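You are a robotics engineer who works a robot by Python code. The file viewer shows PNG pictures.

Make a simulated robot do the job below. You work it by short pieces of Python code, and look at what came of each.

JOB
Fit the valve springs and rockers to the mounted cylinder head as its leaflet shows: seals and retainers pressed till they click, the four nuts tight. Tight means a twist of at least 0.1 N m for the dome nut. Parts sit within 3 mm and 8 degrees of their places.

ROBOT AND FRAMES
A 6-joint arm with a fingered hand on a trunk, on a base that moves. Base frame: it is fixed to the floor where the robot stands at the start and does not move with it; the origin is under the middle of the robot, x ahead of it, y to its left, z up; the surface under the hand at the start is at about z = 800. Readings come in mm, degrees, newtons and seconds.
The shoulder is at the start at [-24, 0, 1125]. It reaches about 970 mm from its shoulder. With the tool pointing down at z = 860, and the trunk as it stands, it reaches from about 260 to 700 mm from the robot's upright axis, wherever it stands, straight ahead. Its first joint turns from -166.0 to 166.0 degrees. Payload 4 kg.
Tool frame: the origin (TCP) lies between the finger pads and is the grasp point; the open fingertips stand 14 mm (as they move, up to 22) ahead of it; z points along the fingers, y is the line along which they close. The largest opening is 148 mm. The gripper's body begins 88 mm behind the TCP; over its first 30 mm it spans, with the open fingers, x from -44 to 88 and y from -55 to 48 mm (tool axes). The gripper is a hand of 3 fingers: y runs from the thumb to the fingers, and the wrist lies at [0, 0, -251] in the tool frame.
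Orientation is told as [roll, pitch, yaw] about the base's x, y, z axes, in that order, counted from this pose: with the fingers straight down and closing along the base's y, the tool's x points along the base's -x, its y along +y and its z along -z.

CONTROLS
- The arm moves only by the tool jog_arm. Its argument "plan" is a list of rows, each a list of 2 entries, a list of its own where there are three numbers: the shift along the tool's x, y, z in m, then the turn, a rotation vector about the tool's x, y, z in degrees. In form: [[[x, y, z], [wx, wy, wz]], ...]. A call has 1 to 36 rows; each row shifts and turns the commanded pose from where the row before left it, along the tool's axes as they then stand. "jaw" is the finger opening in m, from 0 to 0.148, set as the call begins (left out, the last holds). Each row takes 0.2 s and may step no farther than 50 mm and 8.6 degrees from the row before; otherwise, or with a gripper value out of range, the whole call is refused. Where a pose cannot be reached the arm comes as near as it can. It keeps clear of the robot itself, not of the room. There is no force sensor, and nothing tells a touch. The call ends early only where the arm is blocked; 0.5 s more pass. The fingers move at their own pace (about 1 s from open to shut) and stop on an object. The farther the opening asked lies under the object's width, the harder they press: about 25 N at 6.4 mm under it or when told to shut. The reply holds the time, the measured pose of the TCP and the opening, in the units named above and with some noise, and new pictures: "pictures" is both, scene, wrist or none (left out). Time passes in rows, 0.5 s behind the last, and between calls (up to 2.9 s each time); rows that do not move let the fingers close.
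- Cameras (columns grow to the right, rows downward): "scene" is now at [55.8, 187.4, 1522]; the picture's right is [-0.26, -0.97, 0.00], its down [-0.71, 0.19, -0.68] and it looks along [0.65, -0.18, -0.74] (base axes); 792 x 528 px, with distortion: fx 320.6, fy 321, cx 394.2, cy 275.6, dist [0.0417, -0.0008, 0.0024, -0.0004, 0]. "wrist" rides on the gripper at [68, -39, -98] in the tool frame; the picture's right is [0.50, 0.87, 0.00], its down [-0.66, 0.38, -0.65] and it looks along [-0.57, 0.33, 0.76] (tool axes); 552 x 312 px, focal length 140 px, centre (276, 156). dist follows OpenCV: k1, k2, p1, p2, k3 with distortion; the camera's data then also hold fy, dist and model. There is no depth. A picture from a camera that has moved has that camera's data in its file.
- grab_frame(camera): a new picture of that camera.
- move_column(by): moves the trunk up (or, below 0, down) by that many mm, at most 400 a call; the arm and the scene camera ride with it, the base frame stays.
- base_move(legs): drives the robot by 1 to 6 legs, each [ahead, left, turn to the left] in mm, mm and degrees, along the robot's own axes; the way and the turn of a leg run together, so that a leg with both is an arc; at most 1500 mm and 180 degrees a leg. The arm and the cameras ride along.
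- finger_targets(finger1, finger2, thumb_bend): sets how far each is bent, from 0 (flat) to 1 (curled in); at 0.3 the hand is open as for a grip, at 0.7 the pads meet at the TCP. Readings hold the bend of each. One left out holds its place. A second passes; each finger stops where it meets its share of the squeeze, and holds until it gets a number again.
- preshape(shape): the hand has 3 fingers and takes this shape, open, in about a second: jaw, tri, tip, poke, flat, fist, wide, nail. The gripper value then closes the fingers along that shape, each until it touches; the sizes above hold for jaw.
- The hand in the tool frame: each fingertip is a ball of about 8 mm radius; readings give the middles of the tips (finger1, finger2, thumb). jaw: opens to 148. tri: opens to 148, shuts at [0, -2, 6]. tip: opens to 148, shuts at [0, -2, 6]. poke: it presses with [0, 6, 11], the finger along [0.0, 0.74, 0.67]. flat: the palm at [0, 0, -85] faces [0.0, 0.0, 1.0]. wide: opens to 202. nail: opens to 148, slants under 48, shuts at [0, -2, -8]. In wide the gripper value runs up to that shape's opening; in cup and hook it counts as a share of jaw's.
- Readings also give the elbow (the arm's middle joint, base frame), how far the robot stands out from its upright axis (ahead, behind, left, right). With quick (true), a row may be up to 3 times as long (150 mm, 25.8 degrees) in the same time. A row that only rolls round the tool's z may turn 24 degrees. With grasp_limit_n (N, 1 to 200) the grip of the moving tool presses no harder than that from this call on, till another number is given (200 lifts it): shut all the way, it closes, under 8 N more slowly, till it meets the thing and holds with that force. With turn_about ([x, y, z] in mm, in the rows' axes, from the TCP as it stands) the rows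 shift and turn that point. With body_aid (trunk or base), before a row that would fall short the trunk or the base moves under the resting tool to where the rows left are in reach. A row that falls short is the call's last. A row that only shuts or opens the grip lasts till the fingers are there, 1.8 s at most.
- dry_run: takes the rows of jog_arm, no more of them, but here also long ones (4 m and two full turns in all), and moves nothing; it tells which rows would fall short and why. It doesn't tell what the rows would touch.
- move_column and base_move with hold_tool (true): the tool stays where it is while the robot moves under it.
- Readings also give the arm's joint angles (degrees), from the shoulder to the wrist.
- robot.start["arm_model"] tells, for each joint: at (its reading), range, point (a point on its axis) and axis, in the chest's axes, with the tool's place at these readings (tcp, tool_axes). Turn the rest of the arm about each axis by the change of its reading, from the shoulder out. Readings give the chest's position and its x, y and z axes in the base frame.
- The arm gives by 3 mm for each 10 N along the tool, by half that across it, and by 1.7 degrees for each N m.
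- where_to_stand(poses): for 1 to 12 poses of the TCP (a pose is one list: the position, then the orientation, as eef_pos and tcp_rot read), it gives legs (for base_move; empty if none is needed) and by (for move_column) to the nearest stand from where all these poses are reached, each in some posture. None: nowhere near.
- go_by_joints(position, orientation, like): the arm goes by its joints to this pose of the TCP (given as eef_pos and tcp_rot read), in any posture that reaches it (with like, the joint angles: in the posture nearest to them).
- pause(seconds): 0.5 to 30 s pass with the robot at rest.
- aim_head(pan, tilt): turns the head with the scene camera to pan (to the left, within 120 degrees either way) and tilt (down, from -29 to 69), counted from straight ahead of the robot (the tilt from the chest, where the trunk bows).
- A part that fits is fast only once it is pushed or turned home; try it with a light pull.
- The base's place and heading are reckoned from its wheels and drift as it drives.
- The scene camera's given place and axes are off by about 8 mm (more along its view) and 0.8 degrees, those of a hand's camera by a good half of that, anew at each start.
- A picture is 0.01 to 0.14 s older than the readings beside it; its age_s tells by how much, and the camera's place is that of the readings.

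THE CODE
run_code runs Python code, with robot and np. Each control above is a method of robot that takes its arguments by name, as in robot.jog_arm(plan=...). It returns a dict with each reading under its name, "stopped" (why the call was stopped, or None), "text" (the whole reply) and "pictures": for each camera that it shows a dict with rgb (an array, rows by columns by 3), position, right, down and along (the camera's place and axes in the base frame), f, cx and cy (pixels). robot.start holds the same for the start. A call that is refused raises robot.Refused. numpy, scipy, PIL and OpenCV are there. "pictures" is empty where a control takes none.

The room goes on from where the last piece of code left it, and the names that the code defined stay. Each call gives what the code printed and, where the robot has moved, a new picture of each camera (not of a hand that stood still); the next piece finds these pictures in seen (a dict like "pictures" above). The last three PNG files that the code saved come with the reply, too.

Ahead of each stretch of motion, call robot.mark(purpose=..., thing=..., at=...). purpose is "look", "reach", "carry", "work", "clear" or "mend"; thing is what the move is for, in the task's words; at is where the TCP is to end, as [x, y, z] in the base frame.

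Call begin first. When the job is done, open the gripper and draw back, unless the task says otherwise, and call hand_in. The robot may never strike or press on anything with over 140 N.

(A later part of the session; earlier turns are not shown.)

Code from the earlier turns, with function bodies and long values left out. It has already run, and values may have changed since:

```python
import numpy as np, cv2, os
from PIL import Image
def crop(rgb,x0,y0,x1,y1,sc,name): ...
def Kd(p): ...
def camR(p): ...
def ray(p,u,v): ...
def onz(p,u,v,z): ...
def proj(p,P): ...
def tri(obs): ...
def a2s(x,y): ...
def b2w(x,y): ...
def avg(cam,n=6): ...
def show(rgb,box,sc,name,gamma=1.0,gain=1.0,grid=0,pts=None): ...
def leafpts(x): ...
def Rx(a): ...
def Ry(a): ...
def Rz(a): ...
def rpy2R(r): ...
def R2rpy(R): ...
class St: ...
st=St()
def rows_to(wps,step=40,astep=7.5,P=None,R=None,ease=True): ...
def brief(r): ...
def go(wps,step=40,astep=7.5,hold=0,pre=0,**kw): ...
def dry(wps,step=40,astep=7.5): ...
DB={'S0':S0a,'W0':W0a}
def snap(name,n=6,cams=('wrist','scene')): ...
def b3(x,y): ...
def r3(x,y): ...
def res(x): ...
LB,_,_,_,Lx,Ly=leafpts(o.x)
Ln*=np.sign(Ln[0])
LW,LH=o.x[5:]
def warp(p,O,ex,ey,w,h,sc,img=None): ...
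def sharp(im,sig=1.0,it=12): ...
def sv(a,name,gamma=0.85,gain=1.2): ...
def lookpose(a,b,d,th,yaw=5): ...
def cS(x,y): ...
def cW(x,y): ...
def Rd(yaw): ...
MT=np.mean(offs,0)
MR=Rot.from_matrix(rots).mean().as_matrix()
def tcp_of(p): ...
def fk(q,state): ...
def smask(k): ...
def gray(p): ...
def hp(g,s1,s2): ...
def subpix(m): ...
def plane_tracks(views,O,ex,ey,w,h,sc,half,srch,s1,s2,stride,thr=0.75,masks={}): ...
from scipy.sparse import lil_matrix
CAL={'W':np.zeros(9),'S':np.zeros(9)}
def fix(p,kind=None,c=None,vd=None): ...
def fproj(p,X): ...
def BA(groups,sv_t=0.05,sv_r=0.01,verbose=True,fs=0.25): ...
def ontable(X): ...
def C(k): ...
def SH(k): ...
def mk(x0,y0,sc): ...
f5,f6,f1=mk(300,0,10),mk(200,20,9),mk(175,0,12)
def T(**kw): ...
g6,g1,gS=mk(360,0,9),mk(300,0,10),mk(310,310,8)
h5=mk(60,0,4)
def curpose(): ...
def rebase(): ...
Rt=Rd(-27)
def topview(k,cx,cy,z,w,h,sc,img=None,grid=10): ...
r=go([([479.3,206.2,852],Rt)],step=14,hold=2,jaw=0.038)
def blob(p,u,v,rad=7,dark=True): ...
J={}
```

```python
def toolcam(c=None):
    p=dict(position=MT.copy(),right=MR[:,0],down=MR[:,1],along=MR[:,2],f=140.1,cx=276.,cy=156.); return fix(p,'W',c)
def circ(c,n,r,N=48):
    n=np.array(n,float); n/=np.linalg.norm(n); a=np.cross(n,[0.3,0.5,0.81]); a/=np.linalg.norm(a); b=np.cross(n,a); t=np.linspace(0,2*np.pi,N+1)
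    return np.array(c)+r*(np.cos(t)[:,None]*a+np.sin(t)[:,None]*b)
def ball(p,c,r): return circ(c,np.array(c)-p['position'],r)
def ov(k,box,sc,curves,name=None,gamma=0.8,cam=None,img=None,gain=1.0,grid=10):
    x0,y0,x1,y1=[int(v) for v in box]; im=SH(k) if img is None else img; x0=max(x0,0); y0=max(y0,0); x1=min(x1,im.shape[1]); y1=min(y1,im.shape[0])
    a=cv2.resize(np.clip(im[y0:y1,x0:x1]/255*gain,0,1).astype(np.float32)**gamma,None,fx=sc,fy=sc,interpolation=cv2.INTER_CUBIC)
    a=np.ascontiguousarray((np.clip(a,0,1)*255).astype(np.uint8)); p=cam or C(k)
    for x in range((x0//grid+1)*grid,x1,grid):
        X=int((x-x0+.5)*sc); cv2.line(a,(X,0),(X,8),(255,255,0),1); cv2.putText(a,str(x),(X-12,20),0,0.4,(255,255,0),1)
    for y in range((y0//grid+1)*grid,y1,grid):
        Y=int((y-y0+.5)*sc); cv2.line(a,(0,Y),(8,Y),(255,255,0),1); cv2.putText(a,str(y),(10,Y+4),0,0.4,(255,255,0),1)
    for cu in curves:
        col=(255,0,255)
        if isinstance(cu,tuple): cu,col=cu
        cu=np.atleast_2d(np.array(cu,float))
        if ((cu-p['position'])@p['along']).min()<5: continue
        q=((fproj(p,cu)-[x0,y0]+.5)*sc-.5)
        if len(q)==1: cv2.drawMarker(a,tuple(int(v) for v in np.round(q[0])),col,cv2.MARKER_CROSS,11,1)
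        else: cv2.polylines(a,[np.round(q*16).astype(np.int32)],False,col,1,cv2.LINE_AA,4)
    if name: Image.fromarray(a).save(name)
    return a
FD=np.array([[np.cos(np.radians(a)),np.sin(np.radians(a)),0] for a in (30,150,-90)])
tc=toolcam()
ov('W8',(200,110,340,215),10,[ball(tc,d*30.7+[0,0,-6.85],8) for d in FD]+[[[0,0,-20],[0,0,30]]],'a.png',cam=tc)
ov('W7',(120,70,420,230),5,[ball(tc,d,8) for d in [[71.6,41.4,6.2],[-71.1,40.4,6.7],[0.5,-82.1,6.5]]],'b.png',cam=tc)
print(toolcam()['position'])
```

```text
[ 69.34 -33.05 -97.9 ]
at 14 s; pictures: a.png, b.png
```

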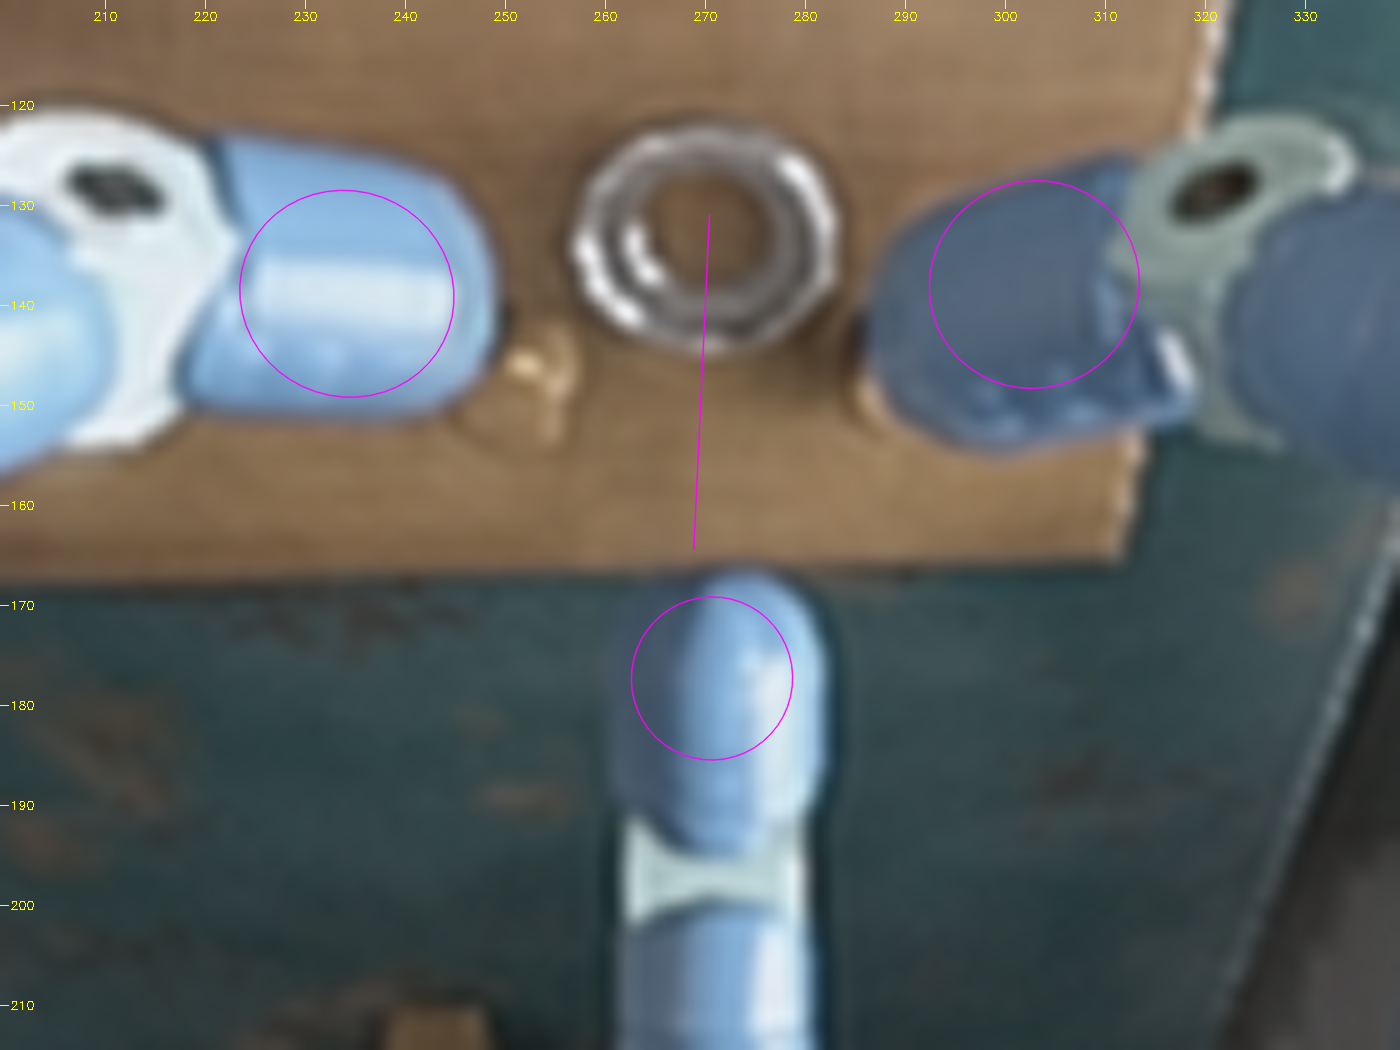

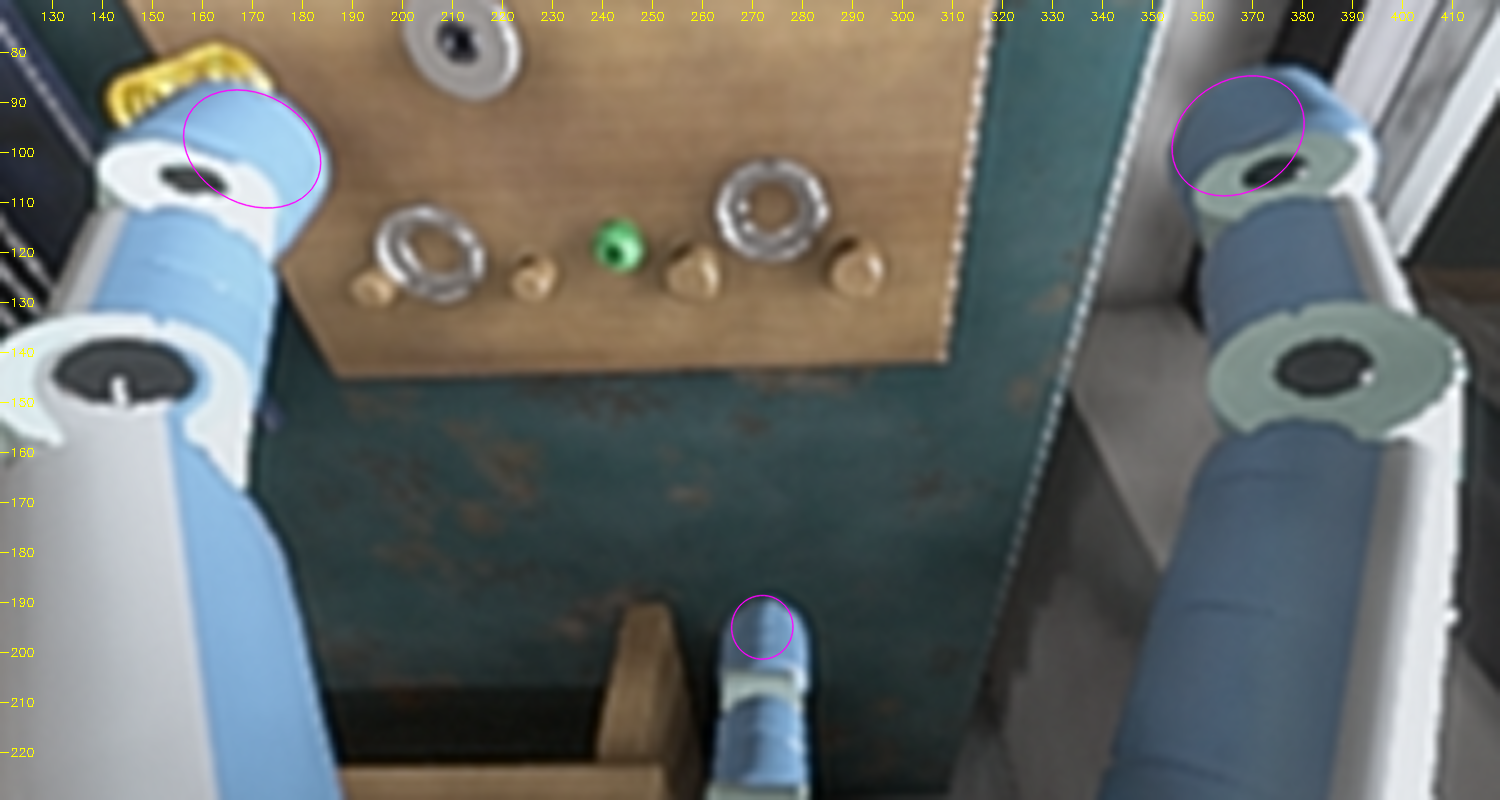

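```python
HM8=np.ones((312,552),np.uint8)
cv2.fillPoly(HM8,[np.array([(120,135),(195,117),(252,122),(252,156),(180,170),(195,250),(255,250),(255,162),(288,162),(288,250),(328,250),(345,165),(283,158),(283,125),(325,117),(402,130),(405,270),(430,312),(80,312),(108,275)],np.int32)],0)
MASKS={'W8':HM8}
V={k:C(k) for k in ['W0','W1','W5','W6','W7','W8','SM']}
trL2,_,_=plane_tracks({k:C(k) for k in ['W0','W1','W2','W3','W4','W5','W6','W7','W8','SM']},LB+Ly*LH-4.6*Ln,Lx,-Ly,LW,LH,1.5,18,6,1.5,8,18,masks=MASKS)
trT,_,_=plane_tracks(V,np.array([800,320,802.7]),np.array([0,-1.,0]),np.array([-1.,0,0]),760,540,1.0,20,6,2,10,14,thr=0.7,masks=MASKS)
trT2=[t for t in trT if ontable(t[0])]
k8=mk(200,110,10); k7=mk(120,70,5)
man=[dict(W6=g6(670,797),W1=g1(787,472),SM=gS(247,343),W5=h5(1660,343),W7=k7(772,211),W8=k8(706,238)),
 dict(W1=g1(368,388),SM=gS(524,228),W5=f5(1272,812),W7=k7(431,253)),
 dict(W6=g6(463,576),W1=g1(700,103),SM=gS(489,383),W5=h5(1660,195),W7=k7(458,42),W8=mk(176,60,7)(84,246)),
 dict(W6=g6(445,858),W1=g1(598,462),SM=gS(371,275),W5=f5(1545,865),W7=k7(613,254)),
 dict(W1=g1(778,742),SM=gS(55,263),W7=k7(947,360),W8=k8(1120,556)),
 dict(W1=g1(72,530),SM=gS(620,90),W7=k7(337,378))]
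MAN=[(T(**m)[0],{k:np.array(v) for k,v in m.items()}) for m in man]
cw,cs,vd,X=BA([('plane',trL2,Ln),('level',trT2,[0,0,1]),('free',MAN,None)],0.5,0.06); print(X[-len(MAN):])
```

```text
W [ 7.16  1.61  0.31  0.07 -0.38  0.58  0.02 -0.5  -0.58] 
 +- [1.42 0.65 0.64 0.1  0.05 0.06 0.09 0.14 0.15]
S [ -0.86  -5.22 -12.23   0.48   0.27   0.62  -0.09  -0.5   -0.21] 
 +- [1.8  1.82 2.46 0.14 0.12 0.08 0.26 0.59 0.5 ]
SM 373 med 0.08 vd [-0.    0.    0.04  0.   -0.   -0.  ]
W0 127 med 0.1 vd [-0.4   0.09  0.11 -0.01 -0.    0.01]
W1 212 med 0.12 vd [ 0.37  0.3  -0.22  0.09  0.09  0.05]
W2 181 med 0.07 vd [-0.07 -0.14  0.26 -0.    0.04 -0.05]
W3 115 med 0.07 vd [-0.05 -0.12 -0.57  0.09  0.01  0.03]
W4 134 med 0.07 vd [-0.14  0.47  0.41 -0.07 -0.1  -0.  ]
W5 36 med 0.08 vd [-0.15 -0.55 -0.05 -0.07  0.01  0.02]
W6 38 med 0.1 vd [-0.2   0.13  0.08 -0.01 -0.03 -0.03]
W7 77 med 0.09 vd [ 0.52 -0.37 -0.1  -0.01 -0.01  0.03]
W8 18 med 0.36 vd [ 0.12  0.18  0.05 -0.01 -0.   -0.  ]
plane [ 780.74  -41.18 1035.62] [0.16 0.07 0.6 ]
level [503.67  70.94 802.7 ] [-1.74  0.    0.  ]
free [496.08 159.09 824.71] [0. 0. 0.]
[[479.35 208.54 823.84]
 [494.75 116.66 824.01]
 [441.19 140.03 830.16]
 [489.4  167.51 828.38]
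 [525.7  262.44 821.25]
 [540.15  73.4  821.44]]
at 14 s; pictures: none, as the robot has not moved
```

```python
import inspect
TC=np.array([69.34,-33.05,-97.9]); MT=np.array([67.9,-39.2,-97.6])
CPRI=np.r_[MR.T@(TC-MT),np.zeros(15)]
def BA(groups,sv_t=0.5,sv_r=0.06,verbose=True,fs=0.25,tp=0.6):
    names=sorted({k for g in groups for _,t in g[1] for k in t}); nv=len(names)
    X0=np.array([X for g in groups for X,_ in g[1]]); gi=np.array([i for i,g in enumerate(groups) for _ in g[1]]); T_=[t for g in groups for _,t in g[1]]
    obs={k:(np.array([i for i,t in enumerate(T_) if k in t]),np.array([t[k] for t in T_ if k in t])) for k in names}
    ng=len(groups); nc=18+6*nv+3*ng; N=len(X0); cen=[X0[gi==i].mean(0) for i in range(ng)]
    pri=np.r_[CPRI,np.zeros(nc-18)]
    sg=np.r_[[tp,tp,tp,.5,.5,.5,0.1,.7,.7],[8,8,10,.8,.8,.8,0.3,1.5,1.5],np.tile([sv_t]*3+[sv_r]*3,nv),[100]*(3*ng)]
    def f(x):
        X=x[nc:].reshape(-1,3); out=[]
        for j,k in enumerate(names):
            c=x[:9] if k[0]=='W' else x[9:18]
            out.append((fproj(fix(DB[k],k[0],c,x[18+6*j:24+6*j]),X[obs[k][0]])-obs[k][1]).ravel())
        for i,g in enumerate(groups):
            a=x[18+6*nv+3*i:21+6*nv+3*i]; D=X[gi==i]-cen[i]
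            if g[0]=='free': out.append(np.zeros(len(D))); continue
            n=np.array(g[2],float); e1=np.cross(n,[0.3,1,0.1]); e1/=np.linalg.norm(e1); e2=np.cross(n,e1)
            if g[0]=='plane': n=n+a[1]/100*e1+a[2]/100*e2
            out.append((D@n-a[0])*1.0)
        out.append((x[:nc]-pri)/sg*0.2)
        return np.concatenate(out)
    x0=np.r_[CAL['W'],CAL['S'],np.zeros(6*nv+3*ng),X0.ravel()]
    m=len(f(x0)); J=lil_matrix((m,len(x0)),dtype=int); r=0
    for j,k in enumerate(names):
        for i in obs[k][0]:
            c0=0 if k[0]=='W' else 9
            J[r:r+2,c0:c0+9]=1; J[r:r+2,18+6*j:24+6*j]=1; J[r:r+2,nc+3*i:nc+3*i+3]=1; r+=2
    for i in range(N):
        J[r,18+6*nv+3*gi[i]:21+6*nv+3*gi[i]]=1; J[r,nc+3*i:nc+3*i+3]=1; r+=1
    for i in range(nc): J[r+i,i]=1
    from scipy.optimize._numdiff import approx_derivative, group_columns
    from scipy.sparse.linalg import splu
    import scipy.sparse as sp
    J=J.tocsr(); grp=group_columns(J); x=x0.copy(); nobs=sum(2*len(o[0]) for o in obs.values())
    for it in range(18):
        r_=f(x); Jx=approx_derivative(f,x,method='2-point',abs_step=1e-4,sparsity=(J,grp),f0=r_)
        e=np.hypot(r_[:nobs:2],r_[1:nobs:2]); sc=max(fs,3*0.7**it); w=np.ones(m); w[:nobs]=np.repeat(1/(1+(e/sc)**2),2)
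        Hm=(Jx.T@sp.diags(w)@Jx+1e-6*sp.eye(len(x))).tocsc(); lu=splu(Hm); x=x-lu.solve(Jx.T@(w*r_))
    r_=f(x); e=np.hypot(r_[:nobs:2],r_[1:nobs:2]); sd=np.array([np.sqrt(lu.solve(np.eye(len(x),1,-i).ravel())[i]) for i in range(18)])*0.2
    if verbose:
        print('W',x[:9],'\n +-',sd[:9]); print('S',x[9:18],'\n +-',sd[9:]); i=0
        for j,k in enumerate(names):
            n=len(obs[k][0]); print(k,n,'med',np.median(e[i:i+n]).round(2),'vd',x[18+6*j:24+6*j]); i+=n
        for i,g in enumerate(groups): print(g[0],cen[i],x[18+6*nv+3*i:21+6*nv+3*i])
    return x[:9],x[9:18],{k:x[18+6*j:24+6*j] for j,k in enumerate(names)},x[nc:].reshape(-1,3)
CAL['W'],CAL['S'],VD,X=BA([('plane',trL2,Ln),('level',trT2,[0,0,1]),('free',MAN,None)],verbose=False); print(CAL); print(X[-len(MAN):])
def setMT():
    global MT
    MT=TC-MR@CAL['W'][:3]
setMT(); print(MT)
P,R=tcp_of(DB['W8']); print('tcp',P,R2rpy(R), 'vd',VD['W8'])
def raw(k): return fix(DB[k],k[0])
seat=onz(raw('W8'),*k8(706,238),824.0); print('seat',seat)
ov('W8',(245,110,295,155),20,[circ(seat+[0,0,-1.3],[0,0,1],13.5),circ(seat+[0,0,1],[0,0,1],13.5),circ(seat+[0,0,-1.3],[0,0,1],7.2)],'a.png',cam=raw('W8'))
```

```text
{'W': array([ 6.35,  1.58,  0.64,  0.08, -0.38,  0.57, -0.01, -0.53, -0.59]), 'S': array([ -0.46,  -5.59, -11.74,   0.48,   0.27,   0.61,  -0.1 ,  -0.55,  -0.22])}
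[[479.63 207.8  823.64]
 [495.05 115.91 823.83]
 [441.49 139.26 829.97]
 [489.7  166.78 828.19]
 [526.03 261.82 820.93]
 [540.42  72.67 821.29]]
[ 67.56 -39.36 -97.35]
tcp [477.76 206.93 851.05] [  0.32   0.01 -26.67] vd [ 0.19  0.19  0.09 -0.01 -0.01  0.  ]
seat [478.71 206.92 824.  ]
at 14 s; pictures: a.png
```

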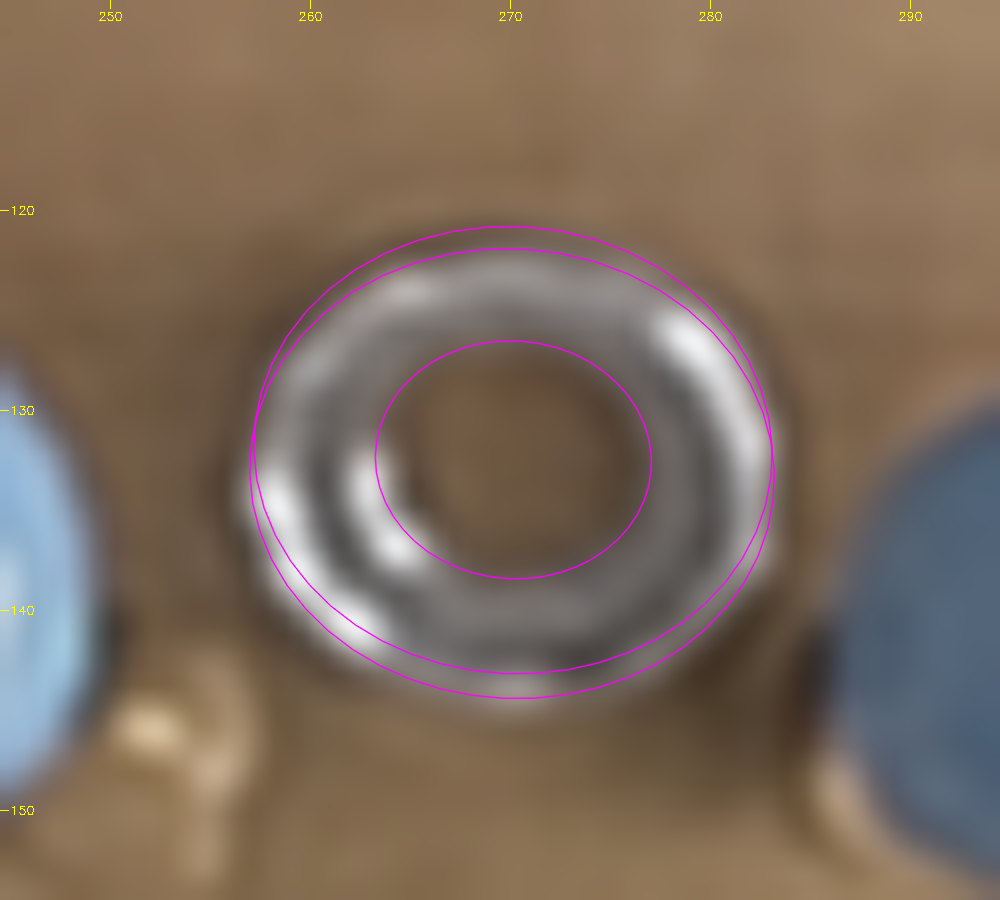

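```python
rebase()
r=go([([479.2,206.9,830],Rt,11),([479.2,206.9,822.0],Rt,4)],hold=1); print(r['fingertips'],r['bend']); rebase(); snap(9,6)
show(SH('W9'),(200,100,340,215),9,'a.png',0.8,grid=10)
```

```text
rebase: cam-cmd [-0.03  1.67 -0.07] [-0.    0.01  0.  ]
t 15.6 pos [479.9, 205.6, 821.5] rot [-0.3, -0.1, -27.2] w 38.3 stop None | err [ 0.7 -1.3 -0.5] aerr [-0.31  0.05 -0.2 ] | q [-22.1, 43.7, 0.0, 94.0, -5.3, 35.5, -36.5]
[[22.8, 14.3, -7.5], [-23.5, 12.6, -7.9], [0.1, -26.6, -8.2]] [0.64, 0.64, 0.53]
  rebase: cam-cmd [ 0.22 -1.06  0.41] [-0.25  0.09 -0.25]
at 16 s; pictures: scene, wrist, a.png
```

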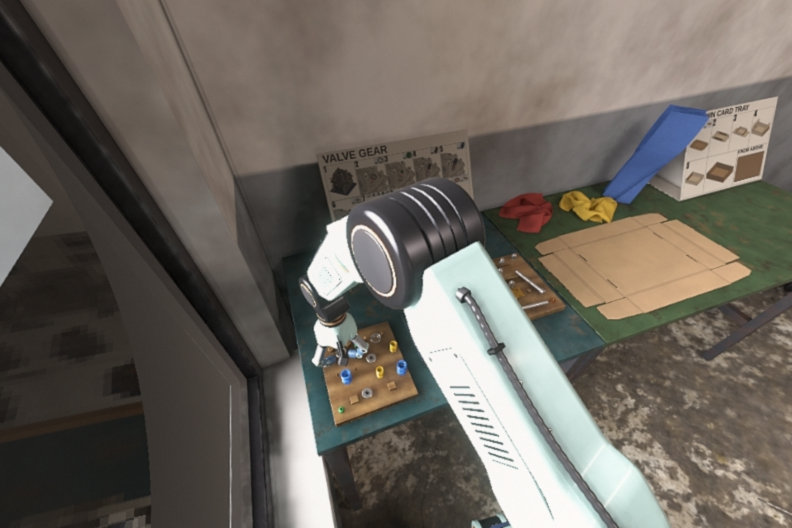

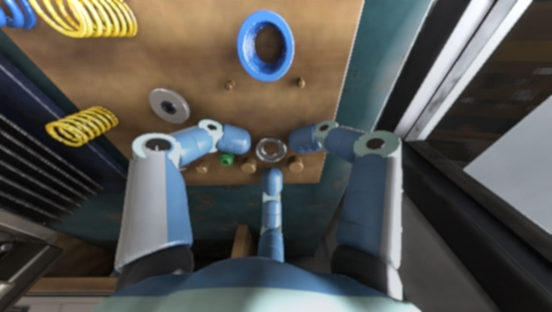

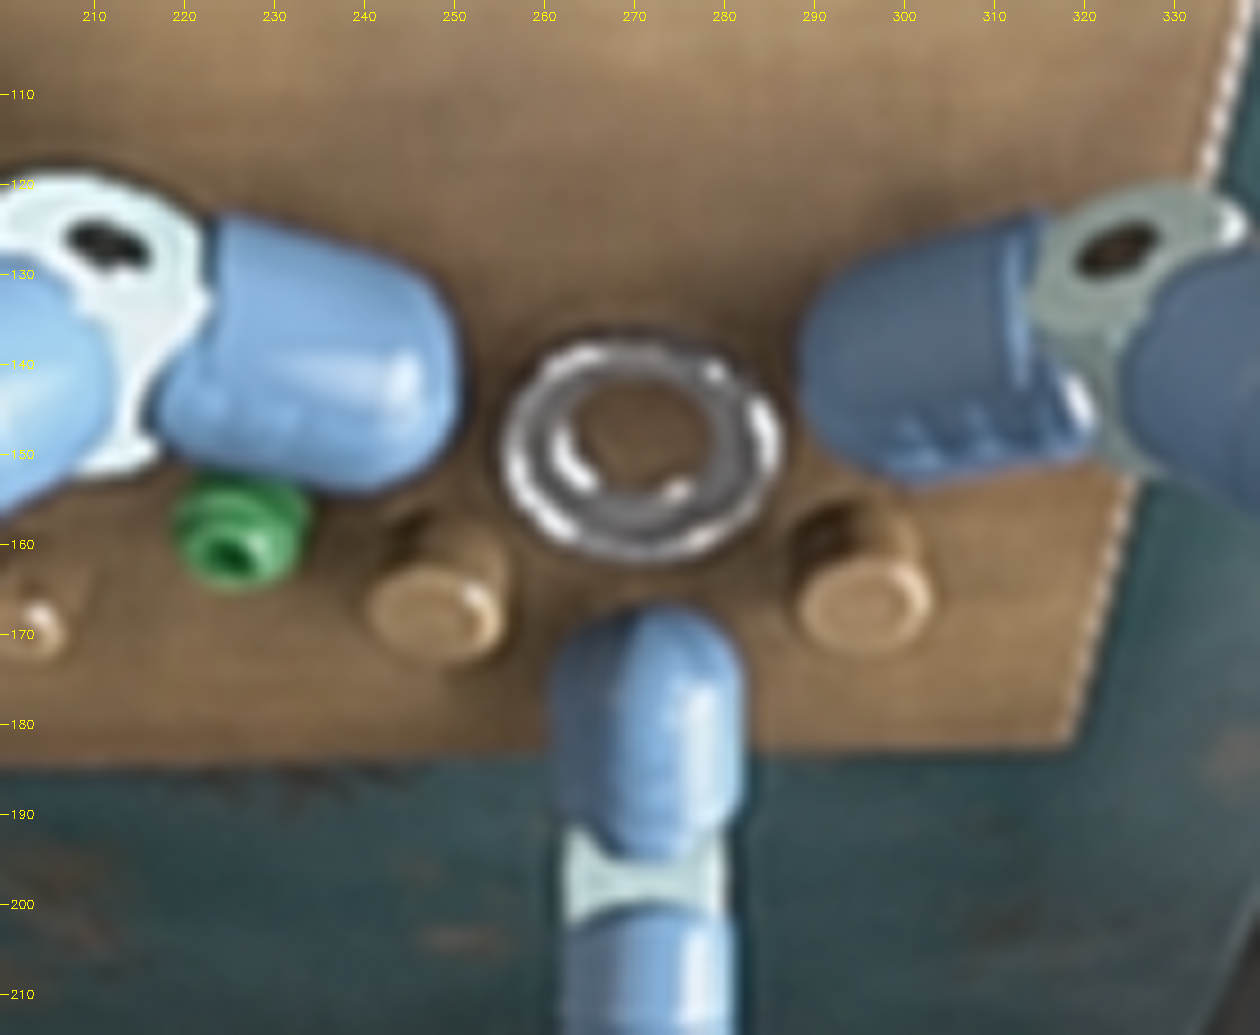

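```python
k9=mk(200,100,9)
man[0]['W9']=k9(642,450); man[4]['W9']=k9(1070,745); man[3]['W9']=k9(232,556)
for m in (man[0],man[4],man[3]): print(T(**m))
print(tcp_of(DB['W9'])[0])
o,r_=ray(toolcam(),*k9(642,450)); print([o+r_*(z-o[2])/r_[2] for z in (-3,-2,-1,0,1)])
for k in ('W8','W9'): print([np.round(blob(DB[k],*a)[0],1) for a in [(211,128,4),(322,128,4),(149,142,9),(373,143,9)]])
```

```text
(array([479.45, 207.35, 823.72]), array([-0.21, -0.21,  0.06, -0.46,  0.27, -0.12, -0.  , -0.11, -0.35, -0.07,  0.25,  0.25,  0.29,  0.22]))
(array([526.31, 261.69, 820.79]), array([-0.16,  0.33,  0.19, -0.09, -0.92, -0.17,  0.23, -0.13,  0.59,  0.01]))
(array([489.95, 166.56, 828.83]), array([ 0.11,  0.38, -0.14,  0.28,  0.02, -0.34,  0.06,  0.03,  0.08, -0.5 , -0.08, -0.15]))
[479.42 205.84 822.41]
[array([ 1.96,  0.42, -3.  ]), array([ 1.25,  0.77, -2.  ]), array([ 0.54,  1.12, -1.  ]), array([-0.17,  1.47, -0.  ]), array([-0.88,  1.83,  1.  ])]
[array([211.1, 128.6]), array([321.1, 128.7]), array([152.6, 144.2]), array([372.4, 143.4])]
[array([211.6, 126.9]), array([323.6, 127.4]), array([157.9, 144.3]), array([374.8, 143.3])]
at 16 s; pictures: none, as the robot has not moved
```

```python
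r=go([(st.P+[0,0.8,-1.0],None)],hold=6,jaw=0.0,grasp_limit_n=5); print(r['fingertips'],r['bend']); rebase(); snap(10,6)
show(SH('W10'),(200,100,340,215),9,'a.png',0.8,grid=10)
```

```text
t 17.2 pos [479.1, 205.5, 821.0] rot [-0.3, -0.1, -27.2] w 21.6 stop None | err [-0.32 -1.14 -0.41] aerr [-0.07 -0.05  0.05] | q [-22.2, 43.8, 0.0, 94.0, -5.3, 35.5, -36.3]
[[15.7, 9.3, -7.7], [-14.5, 7.8, -8.4], [0.3, -19.7, -8.0]] [0.7, 0.71, 0.56]
  rebase: cam-cmd [-1.31 -0.06  1.87] [-0.06 -0.05  0.03]
at 17 s; pictures: scene, wrist, a.png
```

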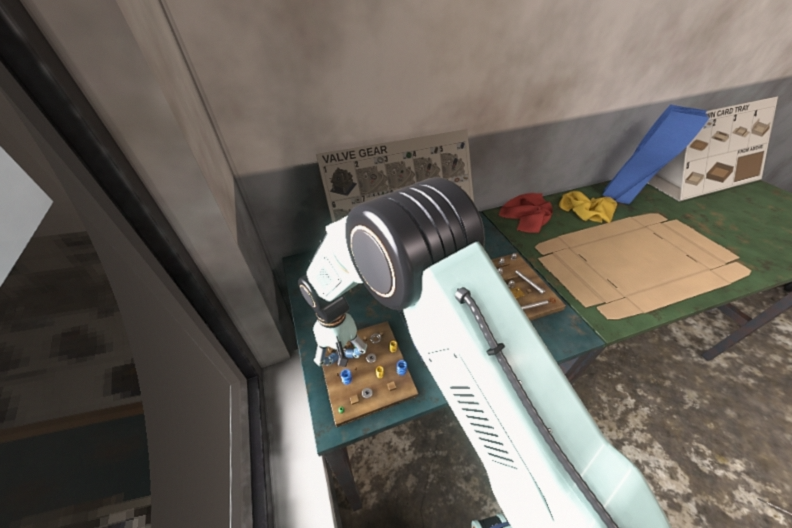

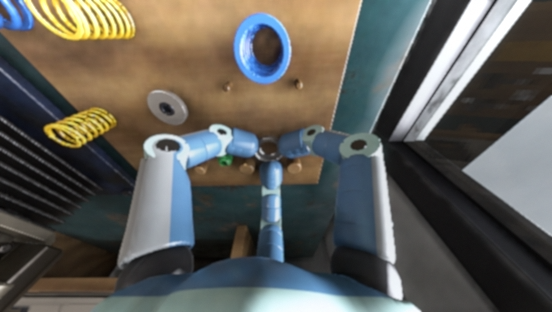

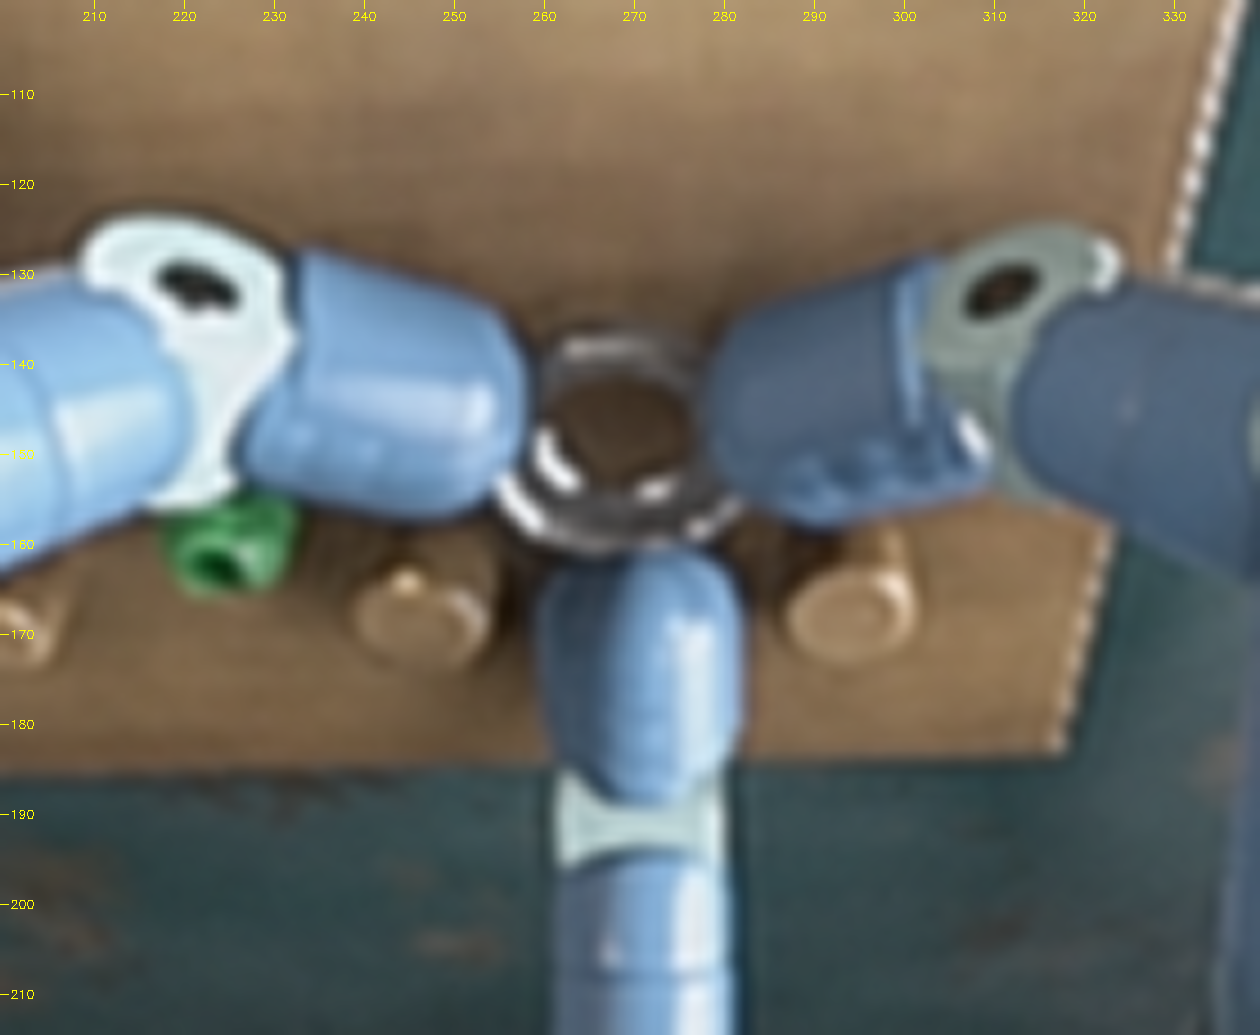

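```python
robot.mark(purpose='carry',thing='spring seat',at=[496.5,-124,953])
r=go([(st.P+[0,0,32],None,8),(st.P+[0,0,62],None,15)]); print(r['fingertips'],r['bend']); rebase(); snap(11,8)
show(SH('W11'),(200,100,340,215),9,'a.png',0.8,grid=10)
```

```text
t 18.8 pos [477.9, 204.1, 884.0] rot [-0.2, -0.1, -27.2] w 21.3 stop None | err [-0.21 -2.48 -1.27] aerr [ 0.08 -0.04  0.01] | q [-22.4, 36.8, 0.0, 94.8, -4.7, 41.5, -37.0]
[[15.0, 8.2, -8.4], [-13.8, 8.0, -8.2], [0.3, -19.7, -8.0]] [0.7, 0.71, 0.56]
  rebase: cam-cmd [ 0.5  -0.57 -1.  ] [-0.02 -0.   -0.03]
at 19 s; pictures: scene, wrist, a.png
```

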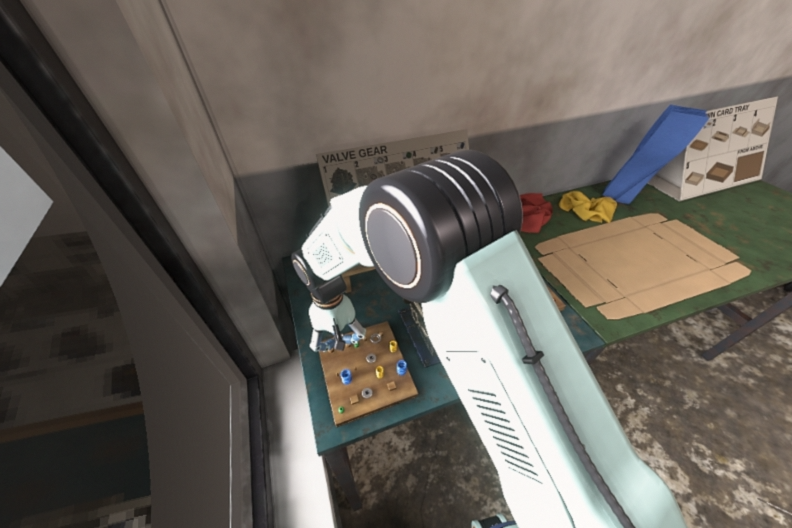

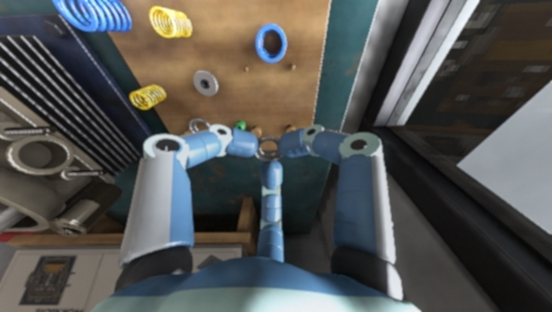

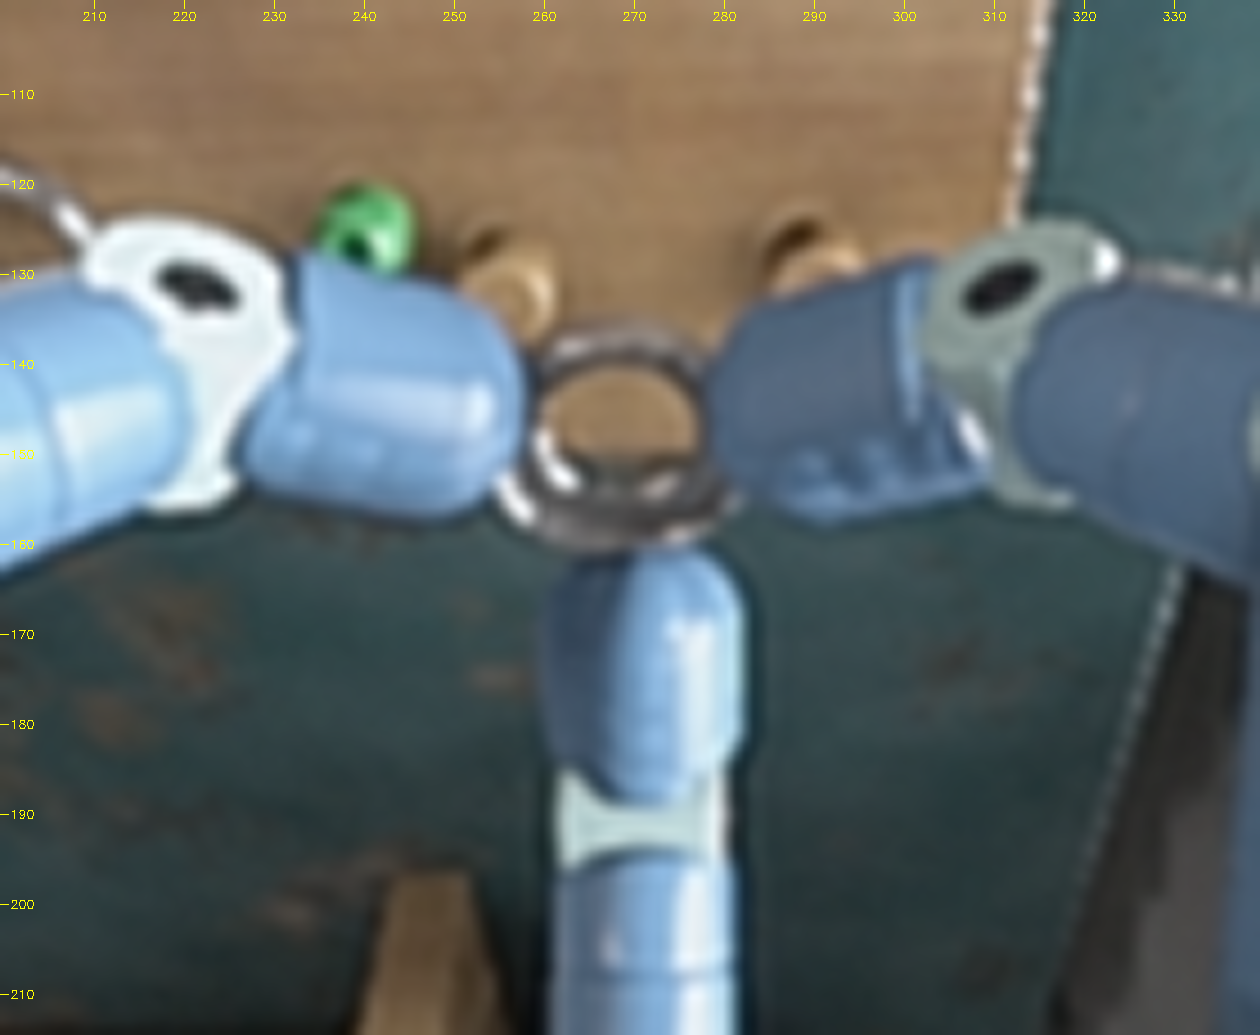

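```python
tc=toolcam()
def joint_rz(uv,fi,w=10):
    d=FD[fi]; n=np.cross([0,0,1],d); n*=np.sign(n@TC); o,r_=ray(tc,*uv); X=o+r_*(w-o@n)/(r_@n); return np.array([X@d,X[2]])
for k,L in {'W7':[(158,105.5,5),(375,104,5),(141,142,9),(385,143,9)],'W9':[(211,128,4),(322,128,4),(149,142,9),(373,143,9)],'W11':[(221,131,4),(311,131.5,4),(162,143,8),(358,145,8)]}.items():
    b=[blob(DB[k],*a)[0] for a in L]; print(k,'thumb',joint_rz(b[0],2),joint_rz(b[2],2,11),'f1',joint_rz(b[1],0),joint_rz(b[3],0,11))
HP={
'vL':dict(W5=f5(1392,690),W6=f6(1172,1008),W1=f1(1205,560),SM=cS(322,432)),
'vR':dict(W5=f5(222,410),W6=f6(318,1072),W1=f1(108,238),SM=cS(745,305)),
'guideL':dict(W5=f5(1118,634),W6=f6(1057,932),W1=f1(1125,415)),
'sFR':dict(W5=f5(298,1032),W6=f6(466,1412),W1=f1(300,822),SM=cS(622,140)),
'sFL':dict(W5=f5(1155,1205),W6=f6(1075,1385),W1=f1(1018,985),SM=cS(318,222)),
'sNL':dict(W6=f6(1158,822),W1=f1(1120,180),SM=cS(457,460)),
'earNL':dict(W6=f6(1246,120),SM=cS(468,787)),'earNR':dict(W6=f6(87,240),SM=cS(929,638)),'earFL':dict(W6=f6(1245,1197),W1=f1(1320,930),SM=cS(117,362)),
'mid':dict(W6=f6(768,1355),W1=f1(692,868),SM=cS(470,205))}
for k,v in HP.items(): print(k,*T(**v))
H=dict(c=np.array([491.0,-67.0]),yaw=4.3,yt=55.,zt=952.,tilt=24.)
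def hw(p):
    return np.array([*H['c'],0])+np.array(p,float)@Rz(H['yaw']).T
def hd(d): return np.array(d,float)@Rz(H['yaw']).T
def vax(sd): t=np.radians(H['tilt']); return hd([0,sd*np.sin(t),np.cos(t)])
def vp(sd,d): return hw([0,sd*H['yt'],H['zt']])-vax(sd)*d
def cyl(p,A,B,r,ends=(1,1)):
    A,B=np.array(A,float),np.array(B,float); n=np.cross(B-A,A-p['position']); n/=np.linalg.norm(n)
    out=[[A+r*n,B+r*n],[A-r*n,B-r*n]]
    if ends[0]: out.append(circ(A,B-A,r))
    if ends[1]: out.append(circ(B,B-A,r))
    return out
def valves(p):
    o=[]
    for sd in (1,-1):
        o+=cyl(p,vp(sd,0),vp(sd,24),2.5,(1,0))+cyl(p,vp(sd,24),vp(sd,37),5)+[circ(vp(sd,38),vax(sd),14.5)]
    return o
ov('W5',(300,0,470,130),9,valves(C('W5')),'a.png'); ov('W1',(175,0,300,70),12,valves(C('W1')),'b.png'); ov('W6',(220,100,345,160),12,valves(C('W6')),'c.png')
```

```text
W7 thumb [ 76.23 -18.83] [ 64.43 -49.22] f1 [ 76.03 -20.07] [ 64.94 -50.78]
W9 thumb [ 46.81 -17.45] [ 60.77 -46.85] f1 [ 47.08 -20.01] [ 62.25 -48.96]
W11 thumb [ 40.28 -17.81] [ 57.55 -45.37] f1 [ 38.9  -18.07] [ 56.73 -45.85]
vL [487.61 -12.53 953.55] [-0.02  0.3   0.32 -0.2  -0.18 -0.3   0.31 -0.27]
vR [ 495.93 -122.49  952.61] [ 0.52  0.68 -0.84 -0.58 -0.22 -0.04 -0.1   0.42]
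guideL [488.14 -22.38 931.44] [-0.06 -0.42 -0.19 -0.57  0.07  0.99]
sFR [ 533.23 -103.97  978.56] [ 0.24  0.4  -0.43 -0.51  0.05  0.18  0.32  0.23]
sFL [526.29 -23.35 981.68] [-0.34 -1.    0.75  0.01 -0.31  1.23  0.31 -0.13]
sNL [452.83 -29.74 978.15] [ 0.   -0.35 -0.02  0.36  0.32 -0.  ]
earNL [404.08 -17.61 925.76] [-0.06 -0.06 -0.18 -0.12]
earNR [ 412.01 -134.07  926.72] [-0.01  0.   -0.03  0.01]
earFL [541.68  20.89 925.93] [ 0.25  0.01 -0.46  0.09 -0.07  0.36]
mid [528.26 -62.68 973.66] [ 0.25 -0.28 -0.32  0.25  0.08 -0.03]
at 19 s; pictures: a.png, b.png, c.png
```

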